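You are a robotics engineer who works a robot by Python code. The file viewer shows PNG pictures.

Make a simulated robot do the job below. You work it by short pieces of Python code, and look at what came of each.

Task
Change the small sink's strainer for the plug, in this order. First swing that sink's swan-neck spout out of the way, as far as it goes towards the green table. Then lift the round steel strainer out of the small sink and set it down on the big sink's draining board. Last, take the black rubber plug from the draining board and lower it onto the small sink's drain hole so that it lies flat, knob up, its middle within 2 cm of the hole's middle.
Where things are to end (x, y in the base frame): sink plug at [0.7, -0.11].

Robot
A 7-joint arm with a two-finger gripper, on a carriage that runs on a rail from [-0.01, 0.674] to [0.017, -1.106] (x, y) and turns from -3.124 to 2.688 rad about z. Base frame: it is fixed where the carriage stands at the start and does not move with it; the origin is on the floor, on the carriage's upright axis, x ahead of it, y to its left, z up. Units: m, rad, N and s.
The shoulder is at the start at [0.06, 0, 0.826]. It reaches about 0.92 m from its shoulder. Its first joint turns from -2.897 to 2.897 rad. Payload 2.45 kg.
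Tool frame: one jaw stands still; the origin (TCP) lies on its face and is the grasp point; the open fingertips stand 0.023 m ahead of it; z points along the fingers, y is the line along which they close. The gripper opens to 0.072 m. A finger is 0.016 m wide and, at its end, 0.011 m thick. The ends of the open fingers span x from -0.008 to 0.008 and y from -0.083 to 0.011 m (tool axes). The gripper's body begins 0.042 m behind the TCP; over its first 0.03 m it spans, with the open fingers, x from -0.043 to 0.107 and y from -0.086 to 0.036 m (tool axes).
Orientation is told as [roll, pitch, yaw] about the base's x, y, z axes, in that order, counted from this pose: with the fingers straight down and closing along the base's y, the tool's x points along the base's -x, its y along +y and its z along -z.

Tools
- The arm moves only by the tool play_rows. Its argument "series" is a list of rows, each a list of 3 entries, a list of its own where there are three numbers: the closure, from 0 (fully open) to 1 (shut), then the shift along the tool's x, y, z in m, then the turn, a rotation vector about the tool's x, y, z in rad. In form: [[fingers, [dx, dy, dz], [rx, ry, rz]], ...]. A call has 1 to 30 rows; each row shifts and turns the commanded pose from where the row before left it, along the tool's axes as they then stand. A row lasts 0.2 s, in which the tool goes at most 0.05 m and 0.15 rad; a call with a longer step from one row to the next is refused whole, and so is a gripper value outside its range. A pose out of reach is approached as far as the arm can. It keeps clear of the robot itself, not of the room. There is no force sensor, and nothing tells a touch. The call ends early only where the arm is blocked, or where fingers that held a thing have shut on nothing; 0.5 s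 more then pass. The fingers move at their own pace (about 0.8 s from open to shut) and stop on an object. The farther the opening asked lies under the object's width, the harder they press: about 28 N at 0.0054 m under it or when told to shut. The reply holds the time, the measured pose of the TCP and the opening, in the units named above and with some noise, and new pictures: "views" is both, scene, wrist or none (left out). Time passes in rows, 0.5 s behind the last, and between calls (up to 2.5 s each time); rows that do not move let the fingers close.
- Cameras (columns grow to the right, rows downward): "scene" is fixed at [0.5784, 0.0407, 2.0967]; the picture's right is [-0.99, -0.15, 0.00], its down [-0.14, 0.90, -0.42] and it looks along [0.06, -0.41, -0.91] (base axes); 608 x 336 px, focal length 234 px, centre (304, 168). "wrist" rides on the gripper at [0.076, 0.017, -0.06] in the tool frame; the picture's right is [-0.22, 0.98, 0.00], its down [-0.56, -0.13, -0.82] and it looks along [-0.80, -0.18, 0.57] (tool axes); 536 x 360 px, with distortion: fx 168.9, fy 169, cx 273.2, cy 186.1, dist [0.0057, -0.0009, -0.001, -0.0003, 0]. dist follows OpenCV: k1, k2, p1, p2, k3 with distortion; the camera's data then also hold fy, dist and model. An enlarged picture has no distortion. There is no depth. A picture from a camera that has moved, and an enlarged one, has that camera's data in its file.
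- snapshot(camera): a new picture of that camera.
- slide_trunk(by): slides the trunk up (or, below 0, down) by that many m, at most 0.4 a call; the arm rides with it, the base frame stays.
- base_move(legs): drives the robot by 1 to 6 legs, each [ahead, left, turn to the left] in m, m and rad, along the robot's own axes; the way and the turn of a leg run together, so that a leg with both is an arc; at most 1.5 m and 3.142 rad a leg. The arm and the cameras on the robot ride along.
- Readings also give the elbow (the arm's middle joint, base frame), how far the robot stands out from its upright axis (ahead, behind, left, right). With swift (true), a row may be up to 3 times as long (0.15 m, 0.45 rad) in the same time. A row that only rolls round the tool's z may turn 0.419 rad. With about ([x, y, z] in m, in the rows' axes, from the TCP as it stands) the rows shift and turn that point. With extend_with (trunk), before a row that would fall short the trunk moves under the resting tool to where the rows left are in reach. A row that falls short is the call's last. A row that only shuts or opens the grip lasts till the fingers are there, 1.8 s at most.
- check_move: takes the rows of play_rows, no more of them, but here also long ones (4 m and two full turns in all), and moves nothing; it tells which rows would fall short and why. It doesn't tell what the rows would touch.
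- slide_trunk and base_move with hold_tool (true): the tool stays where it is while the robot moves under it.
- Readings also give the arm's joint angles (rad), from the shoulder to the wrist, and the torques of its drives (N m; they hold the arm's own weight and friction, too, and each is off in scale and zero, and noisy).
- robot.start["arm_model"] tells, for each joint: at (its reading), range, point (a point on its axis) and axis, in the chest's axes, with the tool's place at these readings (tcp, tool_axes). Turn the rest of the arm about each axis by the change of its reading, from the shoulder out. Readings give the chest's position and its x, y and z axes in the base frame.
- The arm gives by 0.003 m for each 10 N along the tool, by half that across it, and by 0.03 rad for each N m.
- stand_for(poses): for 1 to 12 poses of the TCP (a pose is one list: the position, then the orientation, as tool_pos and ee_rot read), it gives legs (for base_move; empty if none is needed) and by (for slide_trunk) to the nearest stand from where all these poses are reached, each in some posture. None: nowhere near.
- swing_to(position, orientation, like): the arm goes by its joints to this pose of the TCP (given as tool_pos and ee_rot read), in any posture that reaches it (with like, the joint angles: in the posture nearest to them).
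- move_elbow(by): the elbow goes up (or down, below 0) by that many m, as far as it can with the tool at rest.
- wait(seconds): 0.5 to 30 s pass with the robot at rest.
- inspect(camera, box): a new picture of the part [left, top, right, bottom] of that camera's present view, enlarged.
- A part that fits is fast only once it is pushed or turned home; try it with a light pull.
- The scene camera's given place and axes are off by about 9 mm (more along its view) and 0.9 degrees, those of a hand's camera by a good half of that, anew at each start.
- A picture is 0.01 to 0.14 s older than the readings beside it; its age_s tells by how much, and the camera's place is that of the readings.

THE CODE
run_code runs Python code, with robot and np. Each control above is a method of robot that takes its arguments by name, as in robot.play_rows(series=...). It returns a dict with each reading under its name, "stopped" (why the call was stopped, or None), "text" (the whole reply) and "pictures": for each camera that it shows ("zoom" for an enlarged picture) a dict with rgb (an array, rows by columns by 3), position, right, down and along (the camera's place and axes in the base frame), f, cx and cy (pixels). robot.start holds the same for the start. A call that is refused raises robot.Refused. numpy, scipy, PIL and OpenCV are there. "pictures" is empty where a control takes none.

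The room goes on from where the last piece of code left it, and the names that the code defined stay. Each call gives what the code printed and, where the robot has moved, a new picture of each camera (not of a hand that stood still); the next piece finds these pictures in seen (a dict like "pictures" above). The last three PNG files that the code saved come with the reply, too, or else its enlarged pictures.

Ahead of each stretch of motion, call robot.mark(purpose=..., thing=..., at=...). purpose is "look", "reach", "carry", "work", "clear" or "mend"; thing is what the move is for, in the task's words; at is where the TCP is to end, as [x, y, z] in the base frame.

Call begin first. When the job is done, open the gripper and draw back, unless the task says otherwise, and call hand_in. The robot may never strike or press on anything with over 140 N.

Request:
begin()

```text
The code runs in /workdir/runs/start0.
time: 0.0
tool_pos: [0.4006, 0.0211, 1.2297]
ee_rot: [0.001, -0.001, 0.0]
finger_gap: 0.0721
joint angles: [-0.091, 0.082, -0.038, 1.011, -1.248, 2.813, -1.196]
joint torques: [1.11, -10.71, 0.33, -6.3, -0.13, -0.14, -0.03]
elbow: [0.1301, 0.0047, 1.2277]
trunk travel left (down, up): [-0.309, 0.281]
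robot x, y, heading: [-0.0012, 0.0022, 0.001]
stands out: [0.462, 0.228, 0.886, 1.318]
chest position: [0.0008, -0.0003, 0.8256]
chest axes: [[1.0, 0.0, 0.0], [0.0, 1.0, 0.0], [0.0, 0.0, 1.0]]
at 0 s; pictures: scene, wrist
```

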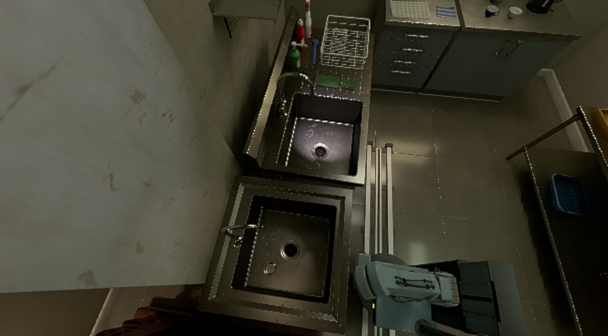

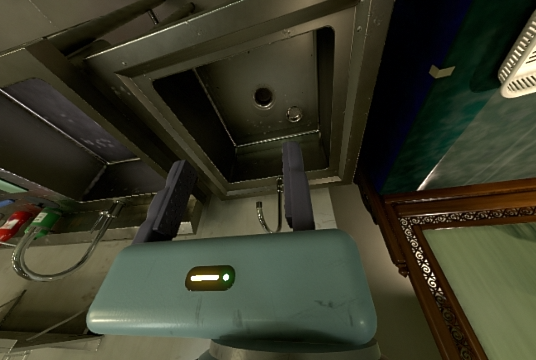

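```python
print(robot.start.keys())
print(robot.start['arm_model'])
for k,v in robot.start['pictures'].items():
    print(k,{a:b for a,b in v.items() if a!='rgb'})
from PIL import Image
def sv(r,name,key='zoom'):
    Image.fromarray(r['pictures'][key]['rgb']).save(name)
r1=robot.inspect(camera='scene',box=[190,170,370,336]); sv(r1,'a.png')
print({a:b for a,b in r1['pictures']['zoom'].items() if a!='rgb'}, r1['pictures']['zoom']['rgb'].shape)
r2=robot.inspect(camera='scene',box=[240,0,400,120]); sv(r2,'b.png')
r3=robot.inspect(camera='scene',box=[240,80,400,200]); sv(r3,'c.png')
```

```text
dict_keys(['stopped', 'text', 'time', 'tool_pos', 'ee_rot', 'finger_gap', 'joint angles', 'joint torques', 'elbow', 'trunk travel left (down, up)', 'robot x, y, heading', 'stands out', 'chest position', 'chest axes', 'pictures', 'arm_model'])
{'at': [-0.09093, 0.08255, -0.03752, 1.0102, -1.24756, 2.81382, -1.19573], 'range': [[-2.86234, 2.86234], [-1.46608, 2.05949], [-2.56563, 2.56563], [0.03491, 2.56563], [-2.86234, 2.86234], [-2.86234, 2.86234], [-3.00197, 3.00197]], 'point': [[0.06, 0.0, -0.1684], [0.06, 0.0, 0.0], [0.07, 0.0009, 0.1213], [0.1314, 0.0051, 0.4013], [0.2057, 0.0093, 0.4831], [0.4011, 0.0201, 0.5845], [0.4012, 0.0201, 0.5145]], 'axis': [[0.0, 0.0, -1.0], [-0.0909, 0.9959, 0.0], [0.0821, 0.0075, 0.9966], [-0.0536, 0.9986, -0.0031], [0.8865, 0.049, 0.4602], [0.8061, 0.3171, -0.4997], [0.0005, 0.0004, -1.0]], 'slides': [False, False, False, False, False, False, False], 'tcp': [0.4012, 0.0202, 0.4029], 'tool_axes': [[-1.0, 0.0003, -0.0005], [0.0003, 1.0, 0.0004], [0.0005, 0.0004, -1.0]]}
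scene {'position': array([0.5784, 0.0407, 2.0967]), 'right': array([-0.988 , -0.1544,  0.    ]), 'down': array([-0.1402,  0.8974, -0.4183]), 'along': array([ 0.0646, -0.4133, -0.9083]), 'f': 233.5, 'cx': 304.0, 'cy': 168.0, 'age_s': 0.079}
wrist {'position': array([0.3263, 0.0362, 1.2885]), 'right': array([0.2181, 0.976 , 0.001 ]), 'down': array([ 0.559 , -0.1258,  0.8195]), 'along': array([ 0.8   , -0.1782, -0.573 ]), 'f': 168.9, 'cx': 273.2, 'cy': 186.1, 'fy': 169.0, 'dist': array([ 0.0057, -0.0009, -0.001 , -0.0003,  0.    ]), 'model': 'radial', 'age_s': 0.029}
{'position': array([0.5784, 0.0407, 2.0967]), 'right': array([-0.988 , -0.1544,  0.    ]), 'down': array([-0.1402,  0.8974, -0.4183]), 'along': array([ 0.0646, -0.4133, -0.9083]), 'f': 472.6, 'cx': 352.6, 'cy': -4.0, 'age_s': 0.079} (336, 608, 3)
at 0 s; pictures: a.png, b.png, c.png
```

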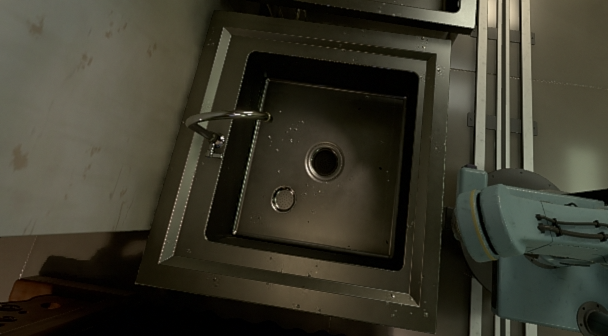

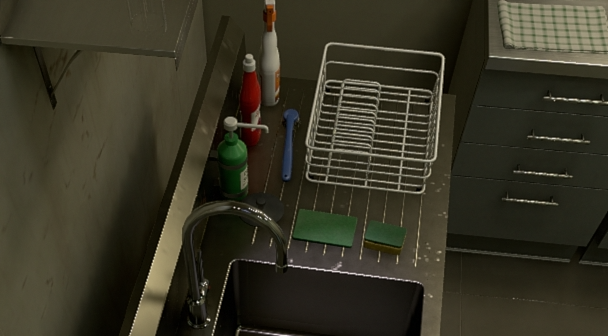

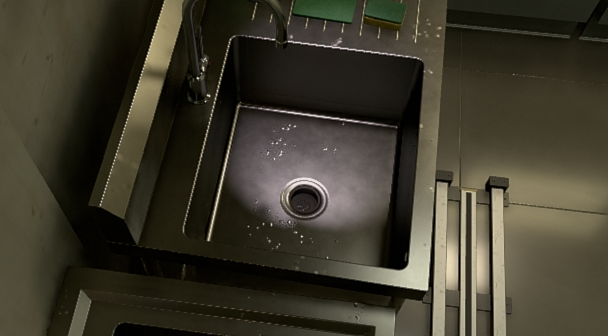

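```python
Z={}
def zoom(cam,box,name,gain=1.0,up=2):
    r=robot.inspect(camera=cam,box=box)
    p=r['pictures']['zoom']; Z[name]=p
    a=p['rgb'].astype(float)/255
    a=np.clip(a**(1/gain),0,1)
    im=Image.fromarray((a*255).astype(np.uint8))
    im=im.resize((im.width*up,im.height*up),Image.BICUBIC); im.save(name+'.png')
    print(name,{k:v for k,v in p.items() if k in('f','cx','cy')},p['rgb'].shape)
    return p
zoom('scene',[205,210,295,260],'s_spout',1.5)
zoom('scene',[240,235,330,285],'s_str',1.5)
zoom('scene',[270,55,360,105],'s_plug',1.6)
```

```text
s_spout {'f': 1568.9, 'cx': 666.9, 'cy': -282.2} (336, 608, 3)
s_str {'f': 1568.9, 'cx': 431.7, 'cy': -450.2} (336, 608, 3)
s_plug {'f': 1568.9, 'cx': 230.1, 'cy': 759.4} (336, 608, 3)
at 0 s; pictures: s_spout.png, s_str.png, s_plug.png
```

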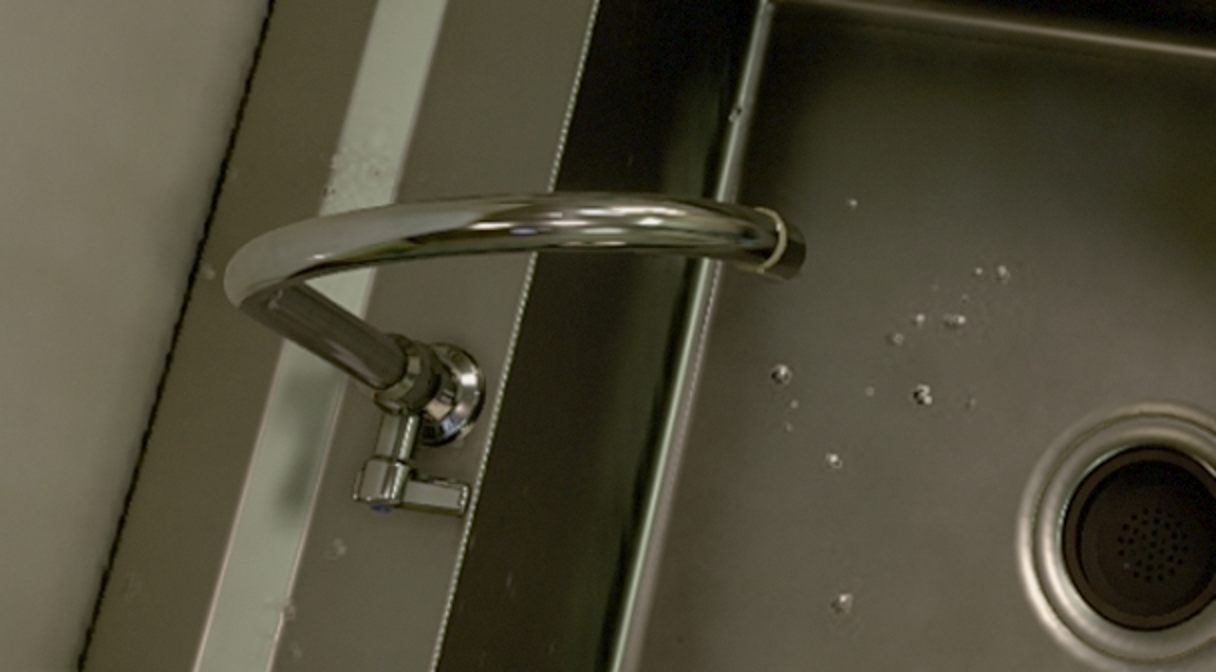

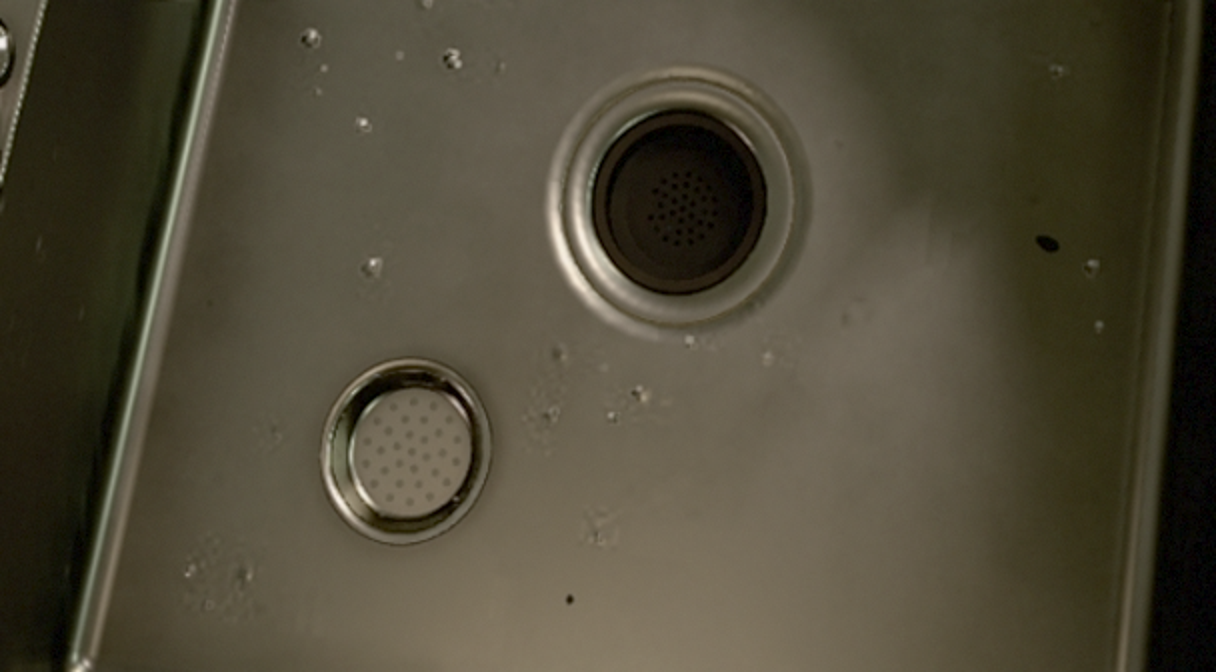

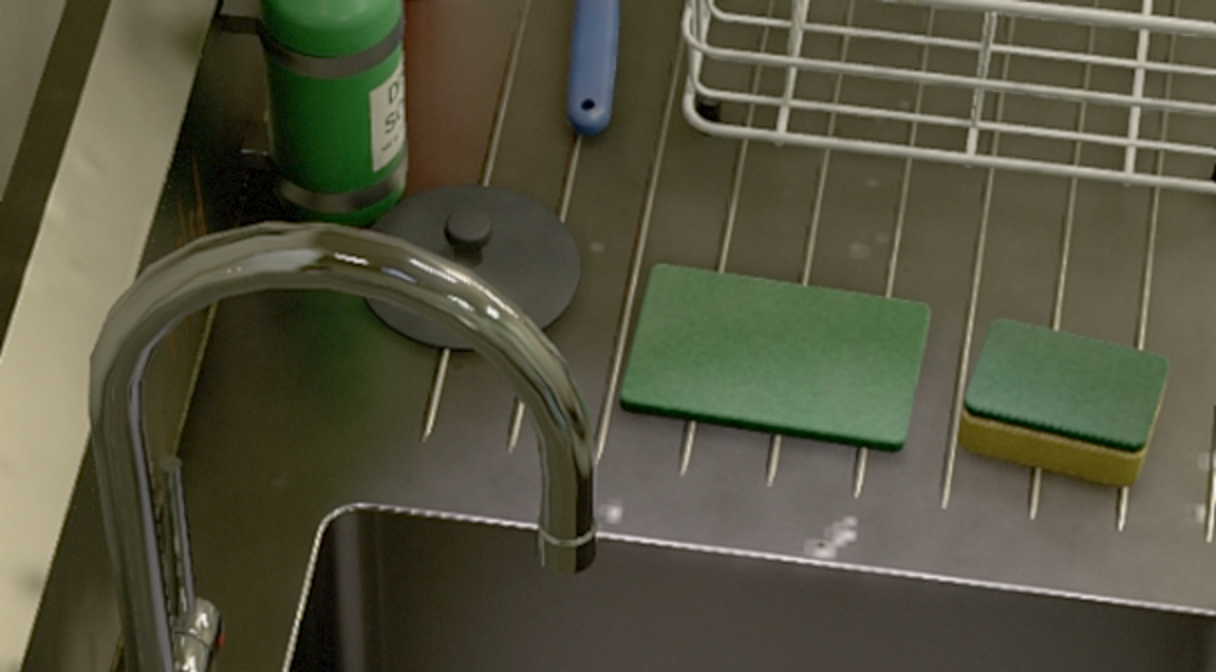

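```python
zoom('wrist',[225,165,325,240],'w_spout',1.4)
zoom('wrist',[230,70,330,140],'w_str',1.4)
zoom('wrist',[0,0,536,360],'w_all',1.4)
```

```text
w_spout {'f': 804.9, 'cx': 259.3, 'cy': 100.3} (357, 536, 3)
w_str {'f': 868.8, 'cx': 233.0, 'cy': 593.9} (357, 536, 3)
w_all {'f': 168.7, 'cx': 272.6, 'cy': 184.1} (357, 536, 3)
at 0 s; pictures: w_spout.png, w_str.png, w_all.png
```

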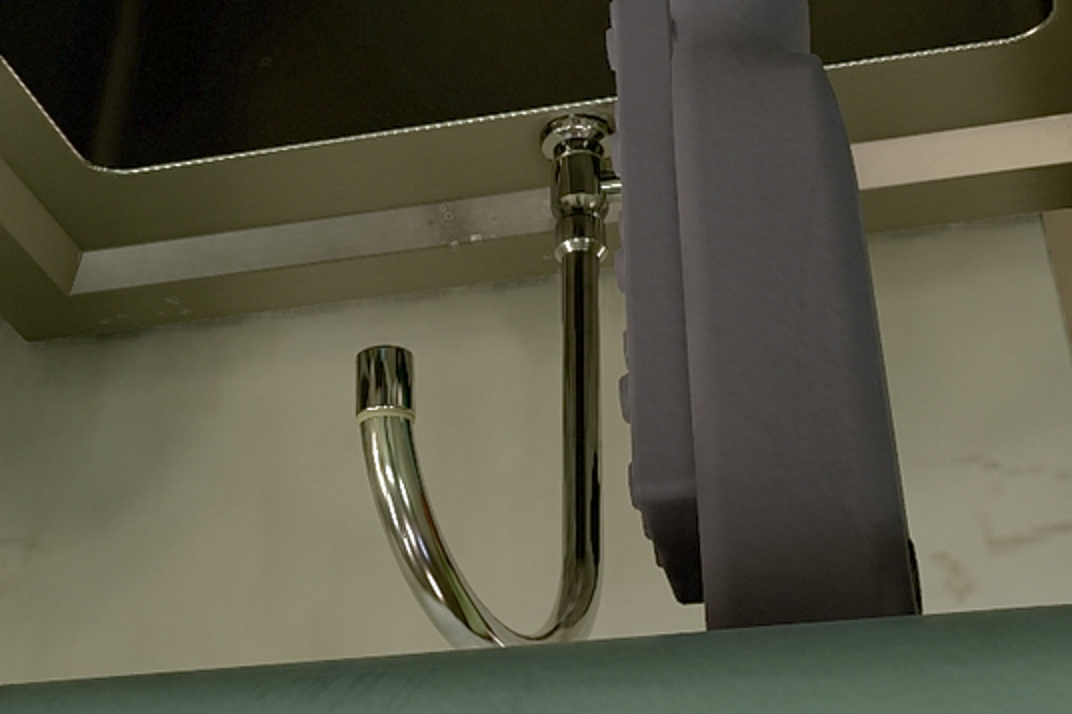

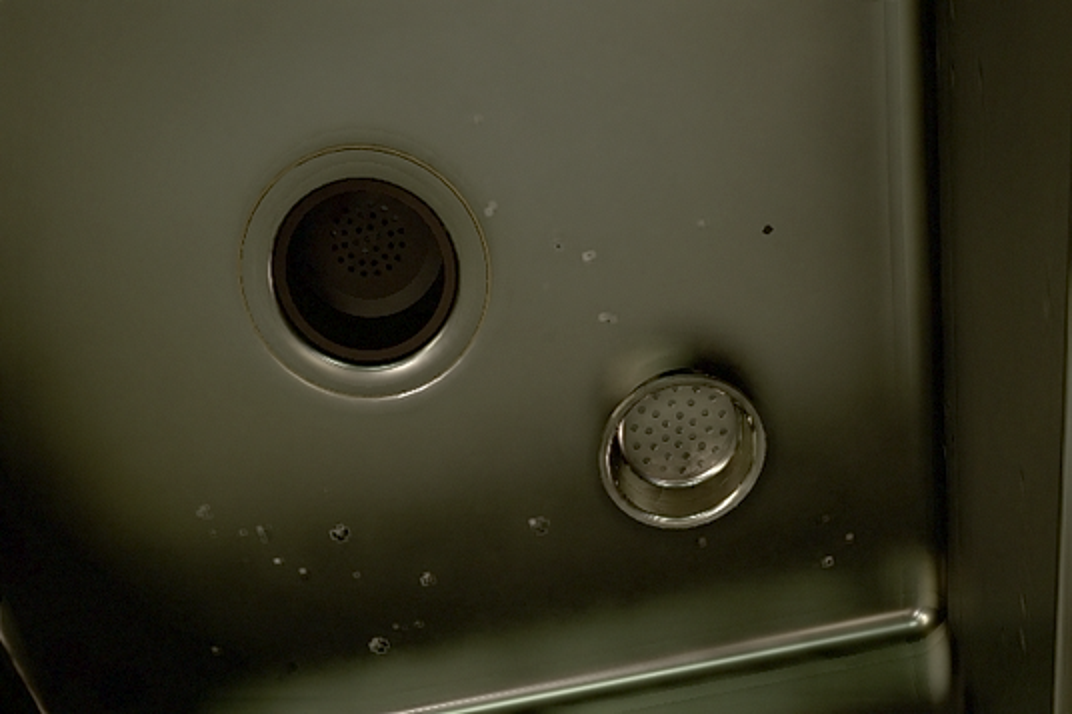

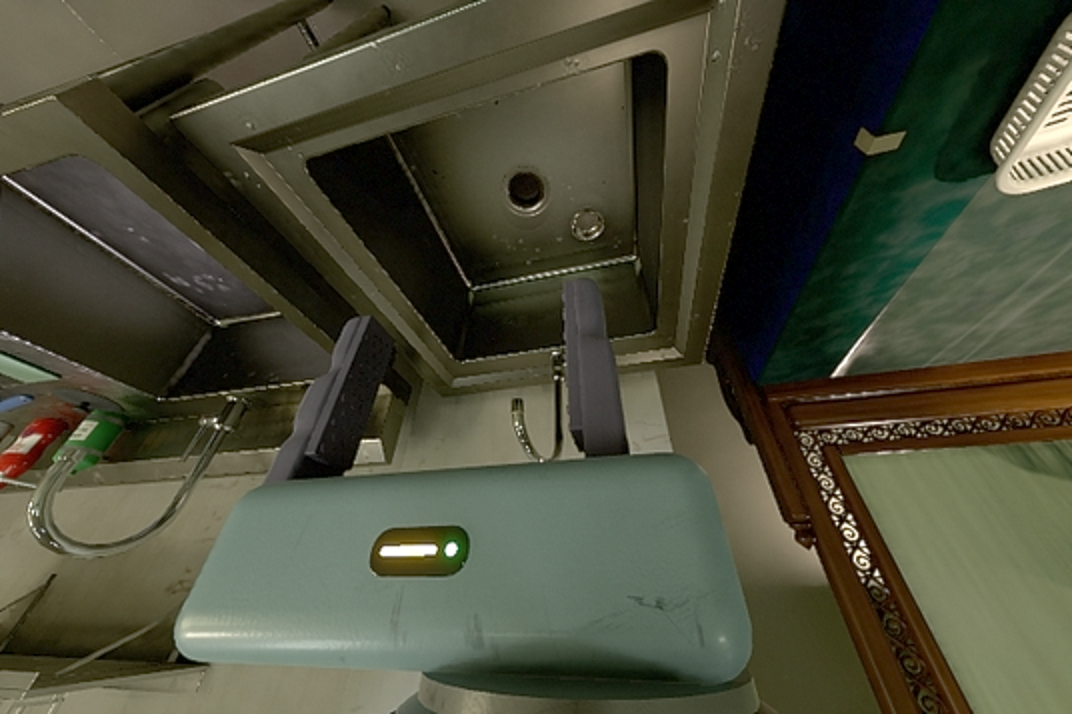

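```python
def ray(p,u,v,up=2):
    if isinstance(p,str): p=Z[p]
    u=(u+0.5)/up-0.5; v=(v+0.5)/up-0.5
    d=p['along']+p['right']*(u-p['cx'])/p['f']+p['down']*(v-p['cy'])/p['f']
    return np.array(p['position']),d/np.linalg.norm(d)
def tri(*rs):
    A=np.zeros((3,3));b=np.zeros(3)
    for o,d in rs:
        M=np.eye(3)-np.outer(d,d);A+=M;b+=M@o
    x=np.linalg.solve(A,b)
    return x.round(4),[round(float(np.linalg.norm(np.cross(x-o,d))),4) for o,d in rs]
def onz(r,z):
    o,d=r; return (o+d*(z-o[2])/d[2]).round(4)
def proj(p,X,up=2):
    if isinstance(p,str): p=Z[p]
    v=np.array(X)-p['position']; z=v@p['along']
    return ((p['cx']+p['f']*(v@p['right'])/z+.5)*up-.5,(p['cy']+p['f']*(v@p['down'])/z+.5)*up-.5)
print('drain',tri(ray('s_str',680,202),ray('w_str',365,271)))
print('drain grate',tri(ray('s_str',683,208),ray('w_str',368,241)))
print('str rim',tri(ray('s_str',406,451),ray('w_str',682,449)))
print('str bottom',tri(ray('s_str',412,452),ray('w_str',679,433)))
print('speck',tri(ray('s_str',570,599),ray('w_str',768,230)))
print('drop',tri(ray('s_str',372,267),ray('w_str',539,524)))
print('drop',tri(ray('s_str',311,39),ray('w_str',379,646)))
print('drop',tri(ray('s_str',452,59),ray('w_str',340,533)))
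print('spout ring',tri(ray('s_spout',768,241),ray('w_spout',386,415)))
print('spout tip',tri(ray('s_spout',785,250),ray('w_spout',384,352)))
print('base',tri(ray('s_spout',440,394),ray('w_spout',577,137)))
print('collar',tri(ray('s_spout',397,370),ray('w_spout',581,252)))
```

```text
drain (array([ 0.6858, -0.0884,  0.5535]), [0.0012, 0.0012])
drain grate (array([ 0.6856, -0.0879,  0.5292]), [0.0013, 0.0013])
str rim (array([0.7868, 0.0339, 0.5682]), [0.0006, 0.0006])
str bottom (array([0.7855, 0.0337, 0.5575]), [0.0008, 0.0008])
speck (array([0.7037, 0.0807, 0.558 ]), [0.0014, 0.0014])
drop (array([ 0.8216, -0.0389,  0.5512]), [0.0008, 0.0008])
drop (array([ 0.8731, -0.1332,  0.5507]), [0.002, 0.002])
drop (array([ 0.8046, -0.1344,  0.552 ]), [0.0021, 0.0021])
spout ring (array([ 0.7958, -0.1185,  1.0338]), [0.0034, 0.0034])
spout tip (array([ 0.7943, -0.12  ,  1.0099]), [0.0035, 0.0035])
base (array([ 0.9579, -0.0767,  0.8015]), [0.0018, 0.0018])
collar (array([ 0.9559, -0.0761,  0.8715]), [0.002, 0.002])
at 0 s; pictures: none, as the robot has not moved
```

```python
zoom('scene',[335,245,445,306],'s_hand',1.5)
zoom('scene',[215,160,375,248],'s_top',1.7)
zoom('scene',[190,248,350,336],'s_bot',1.7)
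```

```text
s_hand {'f': 1286.0, 'cx': -169.7, 'cy': -424.1} (336, 608, 3)
s_top {'f': 887.2, 'cx': 338.2, 'cy': 31.2} (336, 608, 3)
s_bot {'f': 887.2, 'cx': 433.2, 'cy': -302.4} (336, 608, 3)
at 0 s; pictures: s_hand.png, s_top.png, s_bot.png
```

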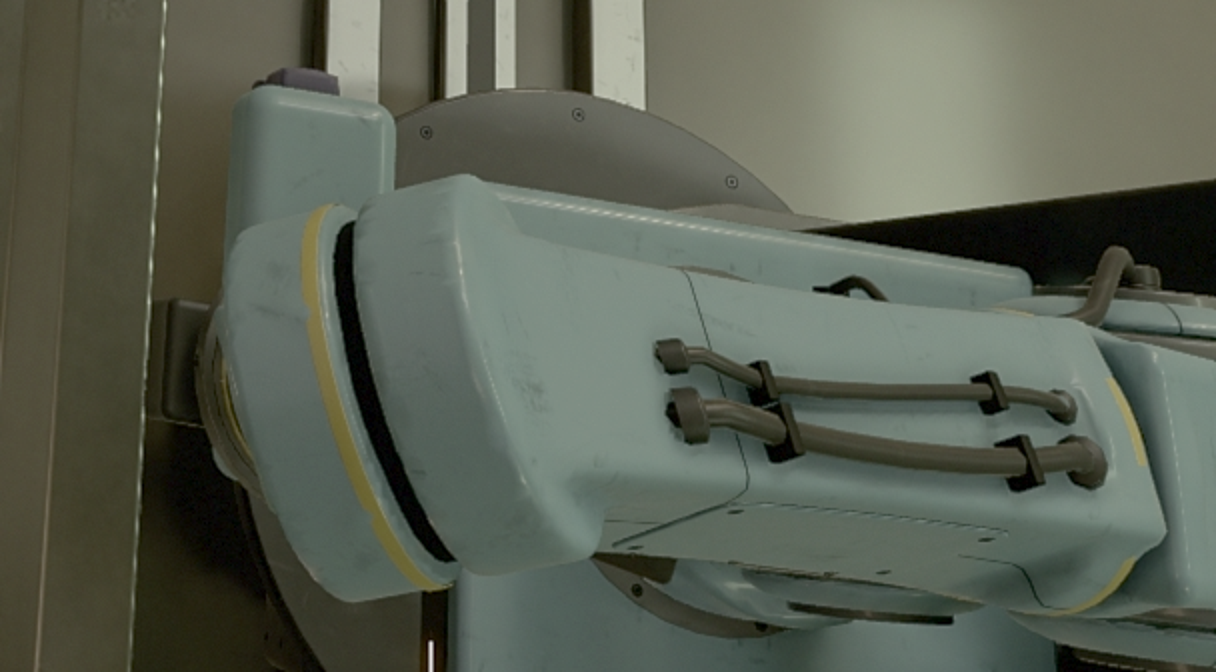

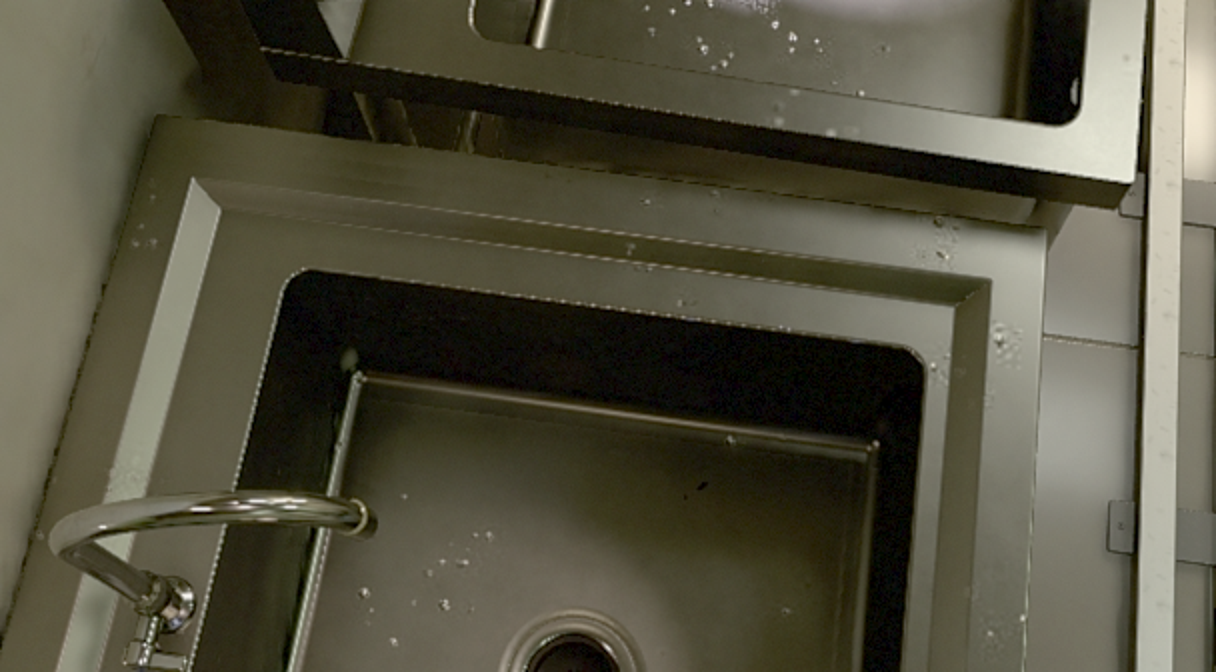

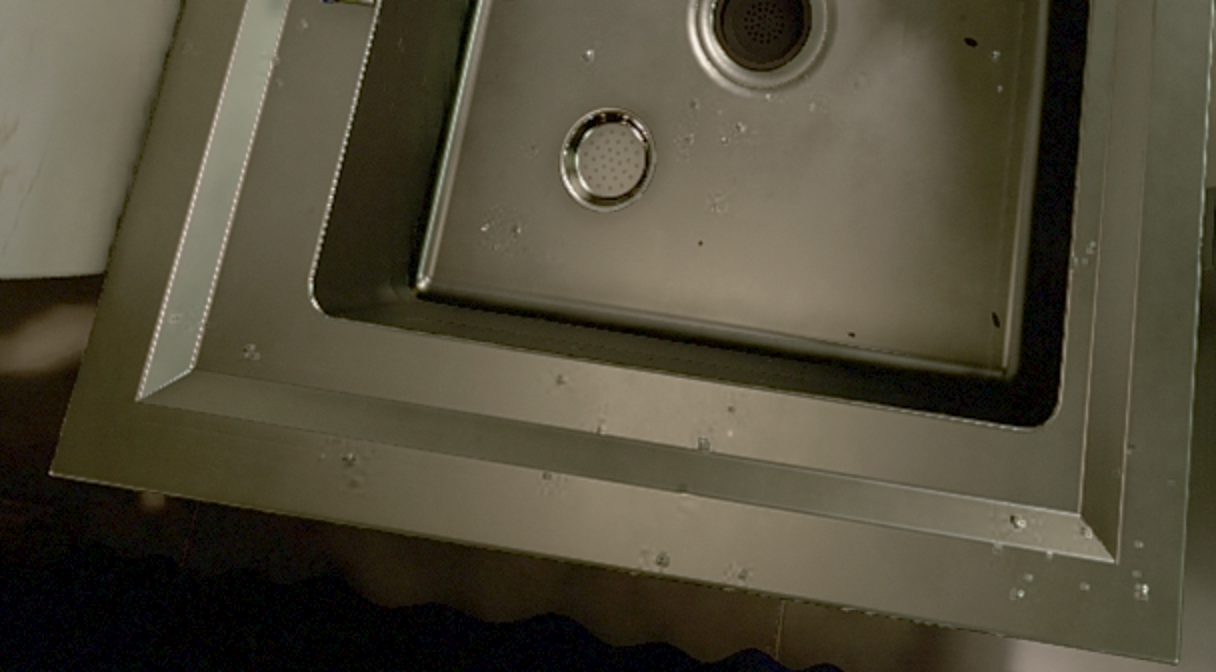

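```python
zoom('wrist',[0,10,210,150],'w_tl',1.6)
zoom('wrist',[0,150,210,290],'w_bl',1.6)
zoom('wrist',[190,0,400,140],'w_tr',1.6)
```

```text
w_tl {'f': 433.9, 'cx': 695.5, 'cy': 447.9} (357, 536, 3)
w_bl {'f': 432.1, 'cx': 694.9, 'cy': 91.9} (357, 536, 3)
w_tr {'f': 432.4, 'cx': 212.3, 'cy': 471.9} (357, 536, 3)
at 0 s; pictures: w_tl.png, w_bl.png, w_tr.png
```

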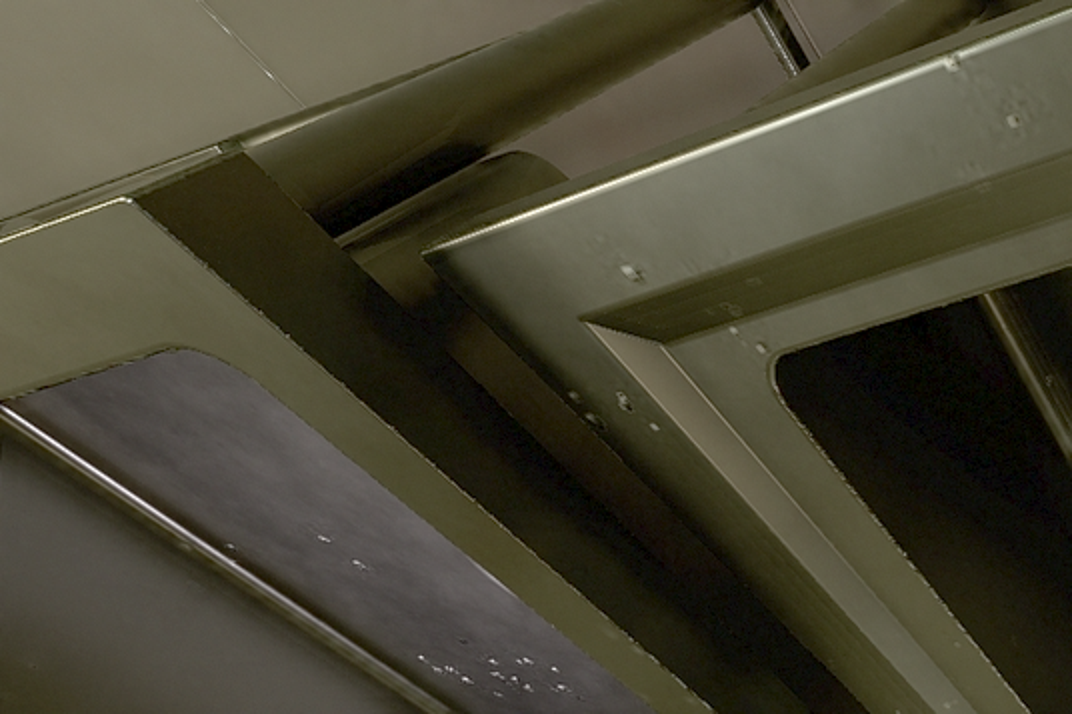

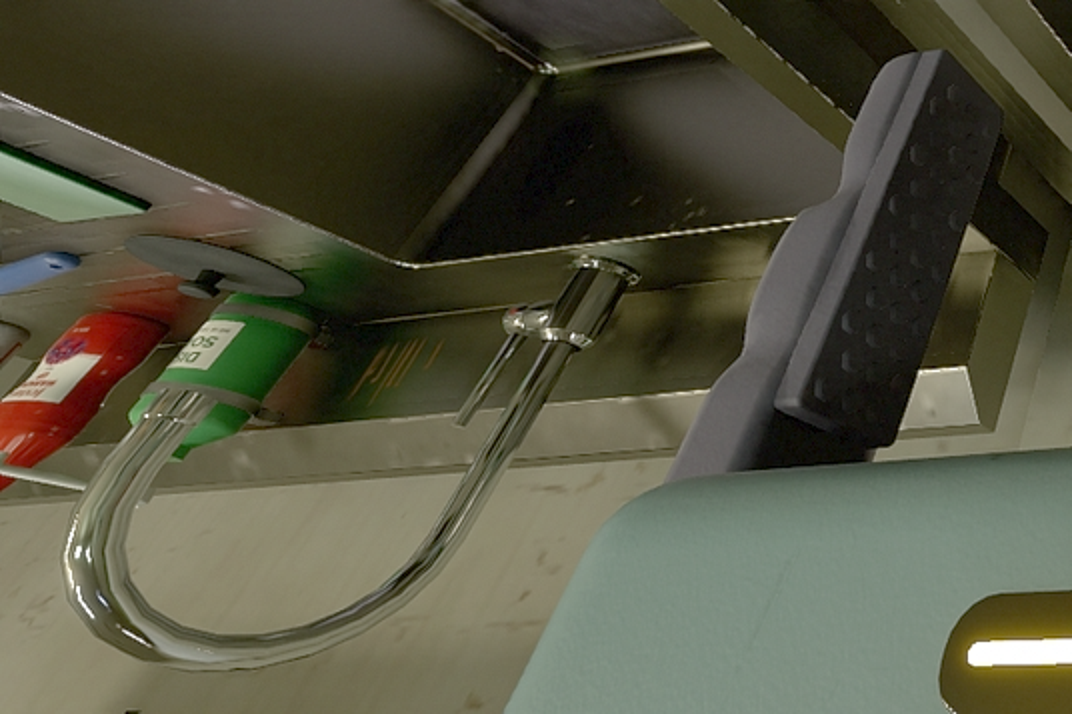

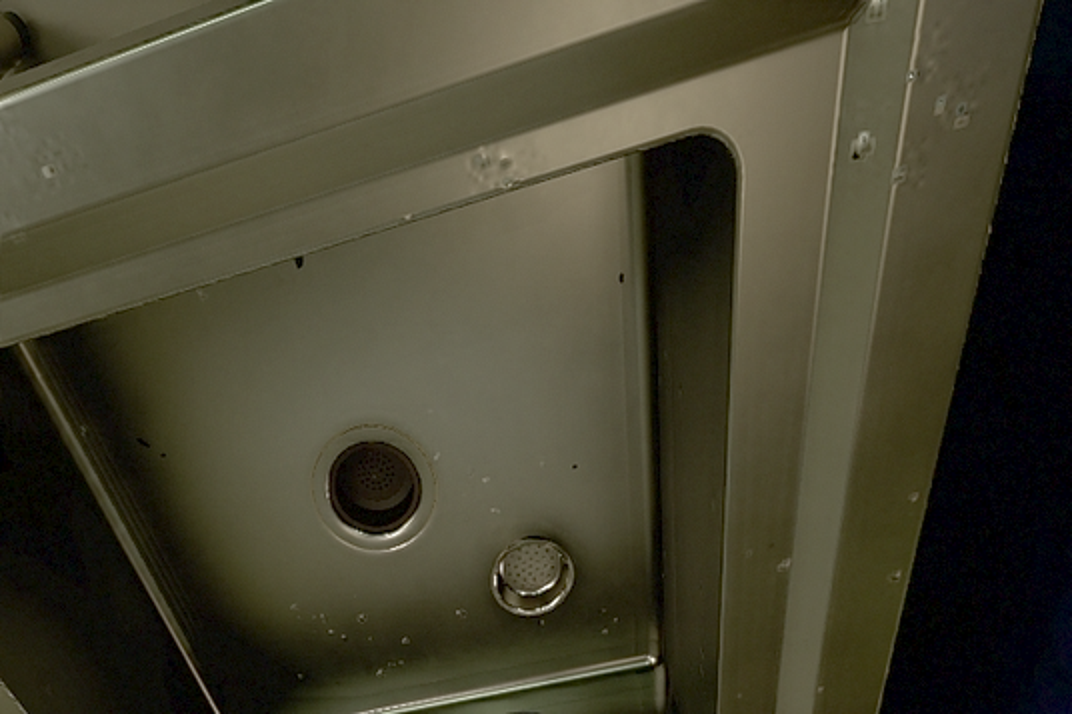

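```python
zoom('wrist',[160,100,370,240],'w_br',1.6)
zoom('scene',[230,100,390,188],'s_big',1.7)
zoom('scene',[245,35,385,112],'s_board',1.7)
```

```text
w_br {'f': 432.0, 'cx': 288.6, 'cy': 219.3} (357, 536, 3)
s_big {'f': 887.2, 'cx': 281.2, 'cy': 259.2} (336, 608, 3)
s_board {'f': 1013.9, 'cx': 256.2, 'cy': 578.4} (336, 608, 3)
at 0 s; pictures: w_br.png, s_big.png, s_board.png
```

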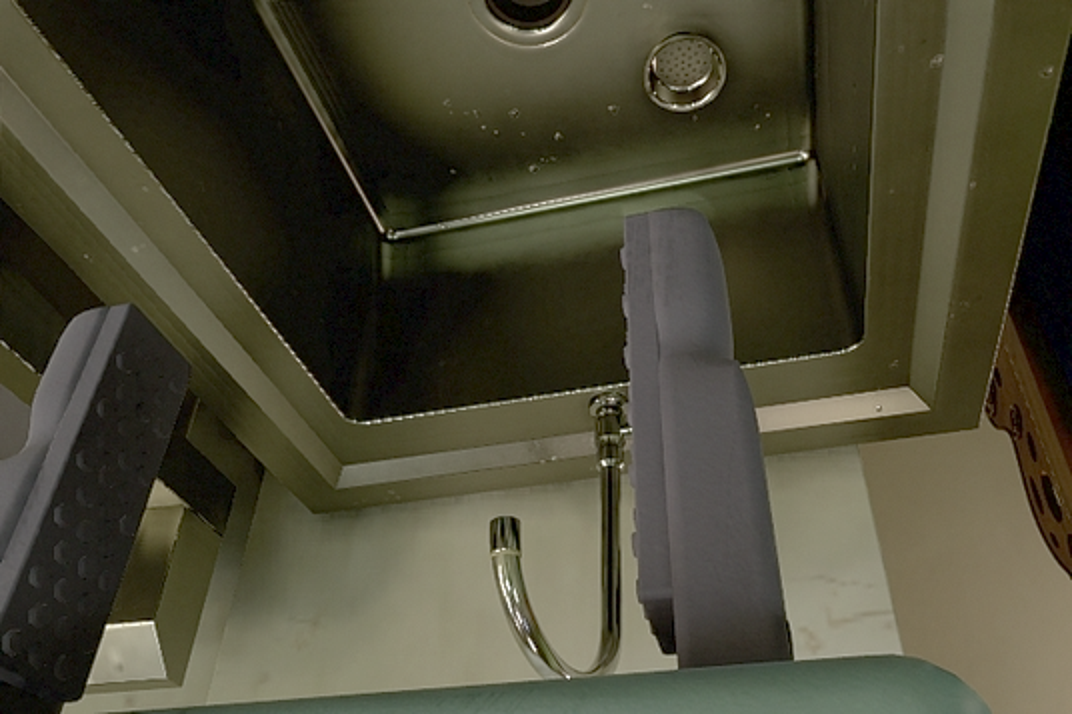

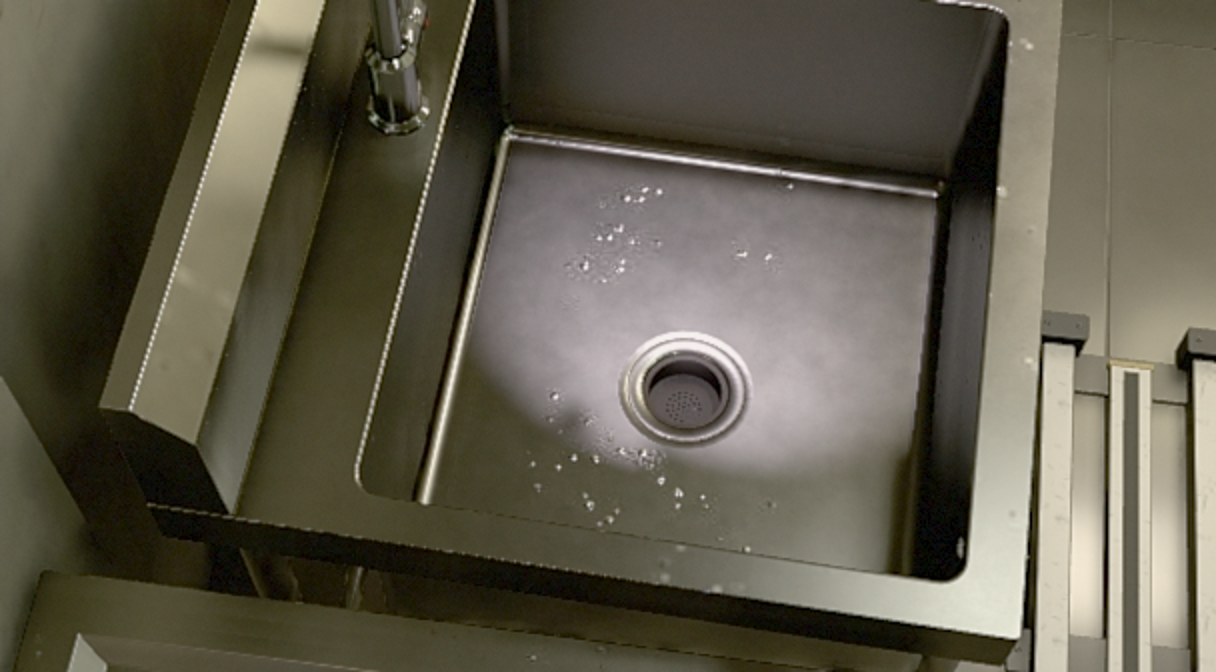

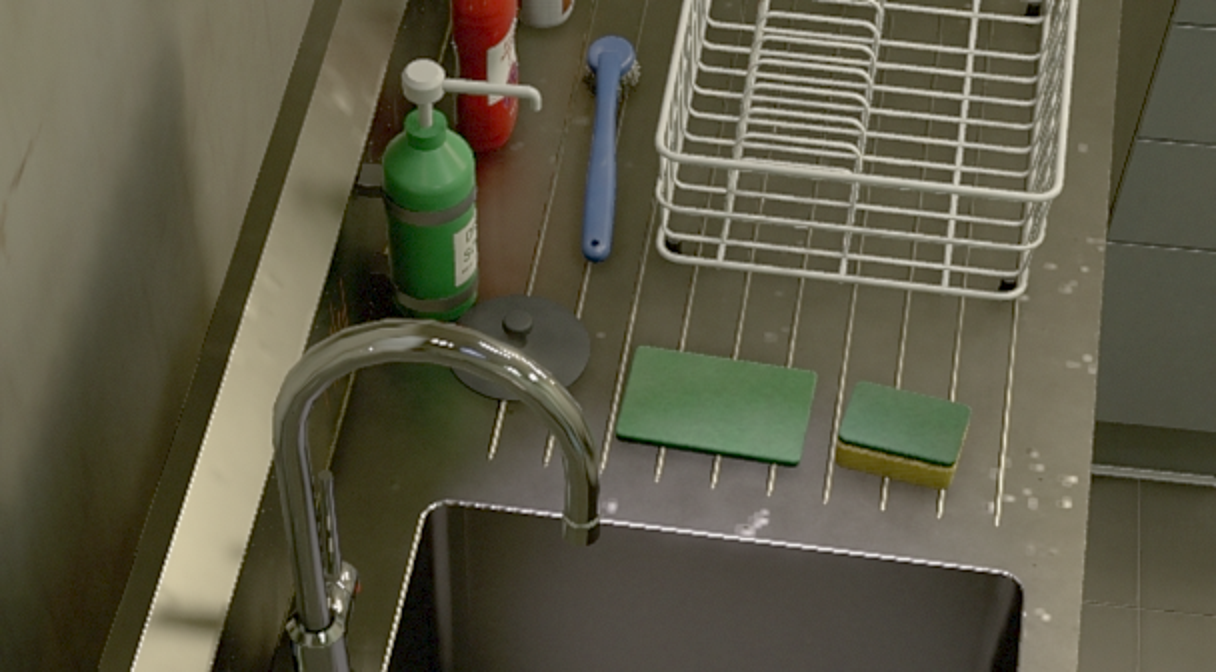

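```python
from scipy.optimize import least_squares
from scipy.spatial.transform import Rotation as Rot
OBS={
'drain':[('s_str',680,202),('w_str',365,271)],
'grate':[('s_str',683,208),('w_str',368,241)],
'strrim':[('s_str',406,451),('w_str',682,449)],
'strbot':[('s_str',412,452),('w_str',679,433)],
'speck':[('s_str',570,599),('w_str',768,230)],
'speck2':[('s_bot',851,334),('w_tr',621,278)],
'speck3':[('s_top',702,486),('w_tr',143,442)],
'd1':[('s_str',372,267),('w_str',539,524)],
'd2':[('s_str',311,39),('w_str',379,646)],
'd3':[('s_str',452,59),('w_str',340,533)],
'ring':[('s_spout',762,239),('w_spout',386,417)],
'base':[('s_spout',440,394),('w_spout',577,137)],
'oFR':[('s_top',1046,229),('w_tl',422,254)],
'oBR':[('s_top',156,115),('w_br',314,513)],
'oBL':[('s_bot',50,474),('w_br',978,428)],
'mFR':[('s_top',990,279),('w_tl',580,319)],
'mBR':[('s_top',193,177),('w_br',336,489)],
'mBL':[('s_bot',137,401),('w_br',930,409)],
'iFR':[('s_top',953,306),('w_tl',663,344)],
'iBR':[('s_top',221,209),('w_br',343,465)],
'iBL':[('s_bot',193,368),('w_br',908,387)],
'iFL':[('s_bot',1079,513),('w_tr',846,28)],
'bigFL':[('s_top',1133,184),('w_tl',130,199)],
'knob':[('s_plug',468,227),('w_bl',197,291)],
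'padc':[('s_plug',621,402),('w_bl',148,210)],
'padc2':[('s_plug',655,264),('w_bl',68,222)],
'brush':[('s_plug',588,104),('w_bl',55,265)],
'sp1':[('s_big',195,444),('w_bl',967,367)],
'sp2':[('s_big',132,411),('w_bl',980,424)],
'bigring':[('s_plug',567,533),('w_bl',168,420)],
}
CAM={'s':np.zeros(6),'w':np.zeros(6)}
def corr(name,C=None):
    C=C or CAM
    p=Z[name]; c=C[name[0]]
    R=np.stack([p['right'],p['down'],p['along']],1)
    R2=R@Rot.from_rotvec(c[:3]).as_matrix()
    q=dict(p); q['position']=p['position']+R@c[3:]; q['right'],q['down'],q['along']=R2.T
    return q
SAMEZ=[['oFR','oBR','oBL','mFR','mBR','mBL'],['iFR','iBR','iBL','iFL'],['padc','padc2']]
EXTRA=[]
def BA(verbose=True,usedrain=True):
    global CAM,P
    names=list(OBS)
    x0=np.concatenate([CAM['s'],CAM['w']]+[tri(*[ray(corr(n),u,v) for n,u,v in OBS[k]])[0] for k in names])
    def res(x,det=False):
        C={'s':x[:6],'w':x[6:12]}; PP=dict(zip(names,x[12:].reshape(-1,3)))
        cs={}
        r=[];D={}
        for k in names:
            for n,u,v in OBS[k]:
                if n not in cs: cs[n]=corr(n,C)
                a=proj(cs[n],PP[k]); s=np.hypot(1.5,0.0012*2*cs[n]['f'] if n[0]=='w' else 0)
                r+=[(a[0]-u)/s,(a[1]-v)/s]; D.setdefault(k,[]).append((round(a[0]-u,1),round(a[1]-v,1)))
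        r+=list(C['s'][:3]/0.01)+list(C['s'][3:]/np.array([.006,.006,.01]))+list(C['w'][:3]/0.006)+list(C['w'][3:]/.004)
        for g in SAMEZ:
            zs=np.array([PP[k][2] for k in g]); r+=list((zs-zs.mean())/0.001)
        if usedrain: r+=list((PP['drain'][:2]-[0.7,-0.11])/0.003)
        for e in EXTRA: r+=list(e(C,PP))
        return (D if det else np.array(r))
    s=least_squares(res,x0,loss='soft_l1',f_scale=2,x_scale=0.01)
    CAM={'s':s.x[:6],'w':s.x[6:12]}; P=dict(zip(names,s.x[12:].reshape(-1,3)))
    print('cost',s.cost,{k:v.round(4) for k,v in CAM.items()})
    if verbose:
        D=res(s.x,True)
        for k in names: print(k,P[k].round(4),[(float(a),float(b)) for a,b in D[k]])
BA(False,False); print(P['drain'])
BA()
```

```text
cost 12.441319397754476 {'s': array([ 0.0081, -0.0095,  0.0009, -0.0033,  0.0036, -0.0017]), 'w': array([ 0.0018, -0.0032, -0.0011, -0.002 , -0.0001, -0.0009])}
[ 0.70867964 -0.10020942  0.50000694]
cost 14.647799707671279 {'s': array([ 0.0102, -0.0056,  0.003 , -0.0009,  0.0021,  0.0035]), 'w': array([ 0.0024, -0.0075, -0.0009, -0.0073, -0.0006, -0.0025])}
drain [ 0.7018 -0.1075  0.5059] [(0.2, -0.2), (-0.2, -0.0)]
grate [ 0.7021 -0.1073  0.4789] [(-0.1, 0.2), (-0.5, 0.0)]
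strrim [0.805  0.0206 0.5286] [(0.0, -0.1), (0.2, -0.0)]
strbot [0.8038 0.0203 0.5169] [(0.0, -0.2), (0.8, -0.1)]
speck [0.7202 0.0695 0.5131] [(-0.0, 0.1), (-0.4, 0.1)]
speck2 [0.5906 0.1147 0.51  ] [(0.0, 0.2), (-0.3, 0.1)]
speck3 [ 0.6185 -0.2905  0.5091] [(0.1, -0.1), (0.2, 0.0)]
d1 [ 0.8407 -0.0555  0.5114] [(-0.1, 0.2), (-0.9, 0.1)]
d2 [ 0.8929 -0.1532  0.5135] [(-0.1, 0.2), (-0.7, 0.1)]
d3 [ 0.8231 -0.1547  0.512 ] [(-0.1, 0.2), (-0.8, 0.1)]
ring [ 0.808  -0.1323  1.0249] [(-0.4, 0.8), (-3.0, 0.1)]
base [ 0.9741 -0.0916  0.7834] [(-0.0, 0.1), (-0.6, 0.1)]
oFR [ 0.3777 -0.4671  0.7946] [(0.0, -0.5), (0.4, -0.4)]
oBR [ 1.0867 -0.4557  0.7943] [(0.1, 0.0), (0.1, 0.5)]
oBL [1.0752 0.2563 0.7944] [(-0.0, -0.4), (0.9, -0.1)]
mFR [ 0.4174 -0.4198  0.7945] [(-0.2, -0.1), (0.1, -0.3)]
mBR [ 1.0432 -0.4083  0.7944] [(-0.1, 0.2), (-0.5, 0.1)]
mBL [1.0341 0.209  0.7943] [(0.1, -0.8), (2.3, 0.3)]
iFR [ 0.4399 -0.3991  0.7821] [(2.8, -0.7), (1.3, 0.9)]
iBR [ 1.0183 -0.3898  0.7822] [(0.1, 0.1), (-0.1, 0.4)]
iBL [1.0084 0.1873 0.7824] [(-0.2, -0.1), (-0.1, -0.8)]
iFL [0.4316 0.1779 0.7823] [(-0.5, -0.6), (0.5, -0.3)]
bigFL [ 0.3294 -0.4809  0.8724] [(-0.7, 0.2), (-0.3, -0.1)]
knob [ 0.7845 -1.2516  0.9014] [(0.3, -0.1), (0.5, 0.2)]
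padc [ 0.6916 -1.1637  0.8805] [(-0.1, 0.0), (-0.1, -0.1)]
padc2 [ 0.6879 -1.2616  0.8805] [(-2.4, 0.7), (-4.1, -1.1)]
brush [ 0.7369 -1.3694  0.885 ] [(0.6, -0.2), (1.0, 0.4)]
sp1 [ 0.9322 -0.4927  0.9867] [(-0.4, 0.4), (-0.9, -0.1)]
sp2 [ 0.9689 -0.4927  1.025 ] [(-0.3, 0.3), (-0.7, -0.0)]
bigring [ 0.6838 -0.8783  1.0929] [(1.7, -0.6), (2.8, 0.8)]
at 0 s; pictures: none, as the robot has not moved
```

```python
AM=robot.start['arm_model']
q0=np.array(AM['at']);QR=np.array(AM['range']);PT=np.array(AM['point']);AX=np.array(AM['axis']);AX/=np.linalg.norm(AX,axis=1)[:,None]
TCP0=np.array(AM['tcp']);RT0=np.array(AM['tool_axes']).T
def fk(q,chest=(0,0,0.8256),hd=0.0):
    R=Rot.from_rotvec([0,0,hd]).as_matrix();t=np.array(chest,float);pts=[];axs=[]
    for i in range(7):
        pts.append(R@PT[i]+t);axs.append(R@AX[i])
        Ri=Rot.from_rotvec(AX[i]*(q[i]-q0[i])).as_matrix()
        t=t+R@(PT[i]-Ri@PT[i]);R=R@Ri
    return R@TCP0+t,R@RT0,np.array(pts),np.array(axs)
R0=np.diag([-1.,1,-1])
def e2R(e): return Rot.from_euler('xyz',e).as_matrix()@R0
def R2e(R): return Rot.from_matrix(R@R0.T).as_euler('xyz')
def ori(head,tilt,roll=0):
    # fingers tilted from straight down towards heading; roll about tool z
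    return Rot.from_euler('z',head,degrees=True).as_matrix()@Rot.from_euler('y',-tilt,degrees=True).as_matrix()@R0@Rot.from_euler('z',roll,degrees=True).as_matrix()
def ik(p,R,q,chest=(0,0,0.8256),hd=0.0,it=60):
    q=np.array(q,float)
    for _ in range(it):
        t,Rt,pts,axs=fk(q,chest,hd)
        e=np.r_[p-t,0.3*Rot.from_matrix(R@Rt.T).as_rotvec()]
        if np.linalg.norm(e)<1e-5:break
        J=np.r_[np.cross(axs,t-pts).T,0.3*axs.T]
        dq=J.T@np.linalg.solve(J@J.T+1e-4*np.eye(6),e)
        dq*=min(1,0.2/np.abs(dq).max())
        q=np.clip(q+dq,QR[:,0],QR[:,1])
    return q,np.linalg.norm(e)
for j4 in [0.035,0.1,0.2,0.3,0.4,0.5,0.7,1.0]:
    q=q0.copy();q[3]=j4;t,R,pts,_=fk(q);print(j4,np.linalg.norm(pts[5]-pts[1]).round(4))
print(fk(np.zeros(7))[0],fk(np.zeros(7))[1].round(2),fk(np.zeros(7))[2].round(3),fk(np.zeros(7))[3].round(2))
# spout outline on its vertical plane
b=P['base'];n=P['ring'];u=(n-b)*[1,1,0];Rr=np.linalg.norm(u);u/=Rr;nn=np.array([-u[1],u[0],0]);print(Rr,np.degrees(np.arctan2(u[1],u[0])))
for nm,uv in [('w_spout',(384,347)),('w_spout',(386,417)),('w_spout',(410,540)),('w_spout',(470,635)),('w_spout',(580,600)),('s_spout',(600,221)),('s_spout',(500,223)),('s_spout',(400,232)),('s_spout',(300,250))]:
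    o,d=ray(corr(nm),*uv);X=o+d*((b-o)@nn)/(d@nn);print(nm,uv,((X-b)@u).round(3),X[2].round(3))
c=corr('w_spout');dep=(n-c['position'])@c['along'];print('nozzle dia',56/2/c['f']*dep,'tube',49/2/c['f']*dep)
```

```text
0.035 0.7312
0.1 0.7329
0.2 0.734
0.3 0.7333
0.4 0.7308
0.5 0.7265
0.7 0.7125
1.0 0.6785
[5.98557038e-02 1.30247086e-04 1.73715262e+00] [[ 1.  0. -0.]
 [-0.  1.  0.]
 [ 0. -0.  1.]] [[ 0.06   0.     0.657]
 [ 0.06   0.     0.826]
 [ 0.06  -0.     0.947]
 [ 0.098  0.     1.231]
 [ 0.06  -0.     1.335]
 [ 0.06   0.     1.556]
 [ 0.06   0.     1.626]] [[ 0.    0.   -1.  ]
 [-0.    1.    0.  ]
 [-0.    0.    1.  ]
 [-0.    1.   -0.  ]
 [-0.   -0.    1.  ]
 [-0.    0.87  0.5 ]
 [-0.    0.    1.  ]]
0.17102003280965972 -166.24030135578334
w_spout (384, 347) 0.173 0.998
w_spout (386, 417) 0.169 1.024
w_spout (410, 540) 0.149 1.063
w_spout (470, 635) 0.103 1.082
w_spout (580, 600) 0.006 1.035
s_spout (600, 221) 0.128 1.075
s_spout (500, 223) 0.098 1.085
s_spout (400, 232) 0.066 1.084
s_spout (300, 250) 0.031 1.071
nozzle dia 0.019797917275868354 tube 0.01732317761638481
at 0 s; pictures: none, as the robot has not moved
```

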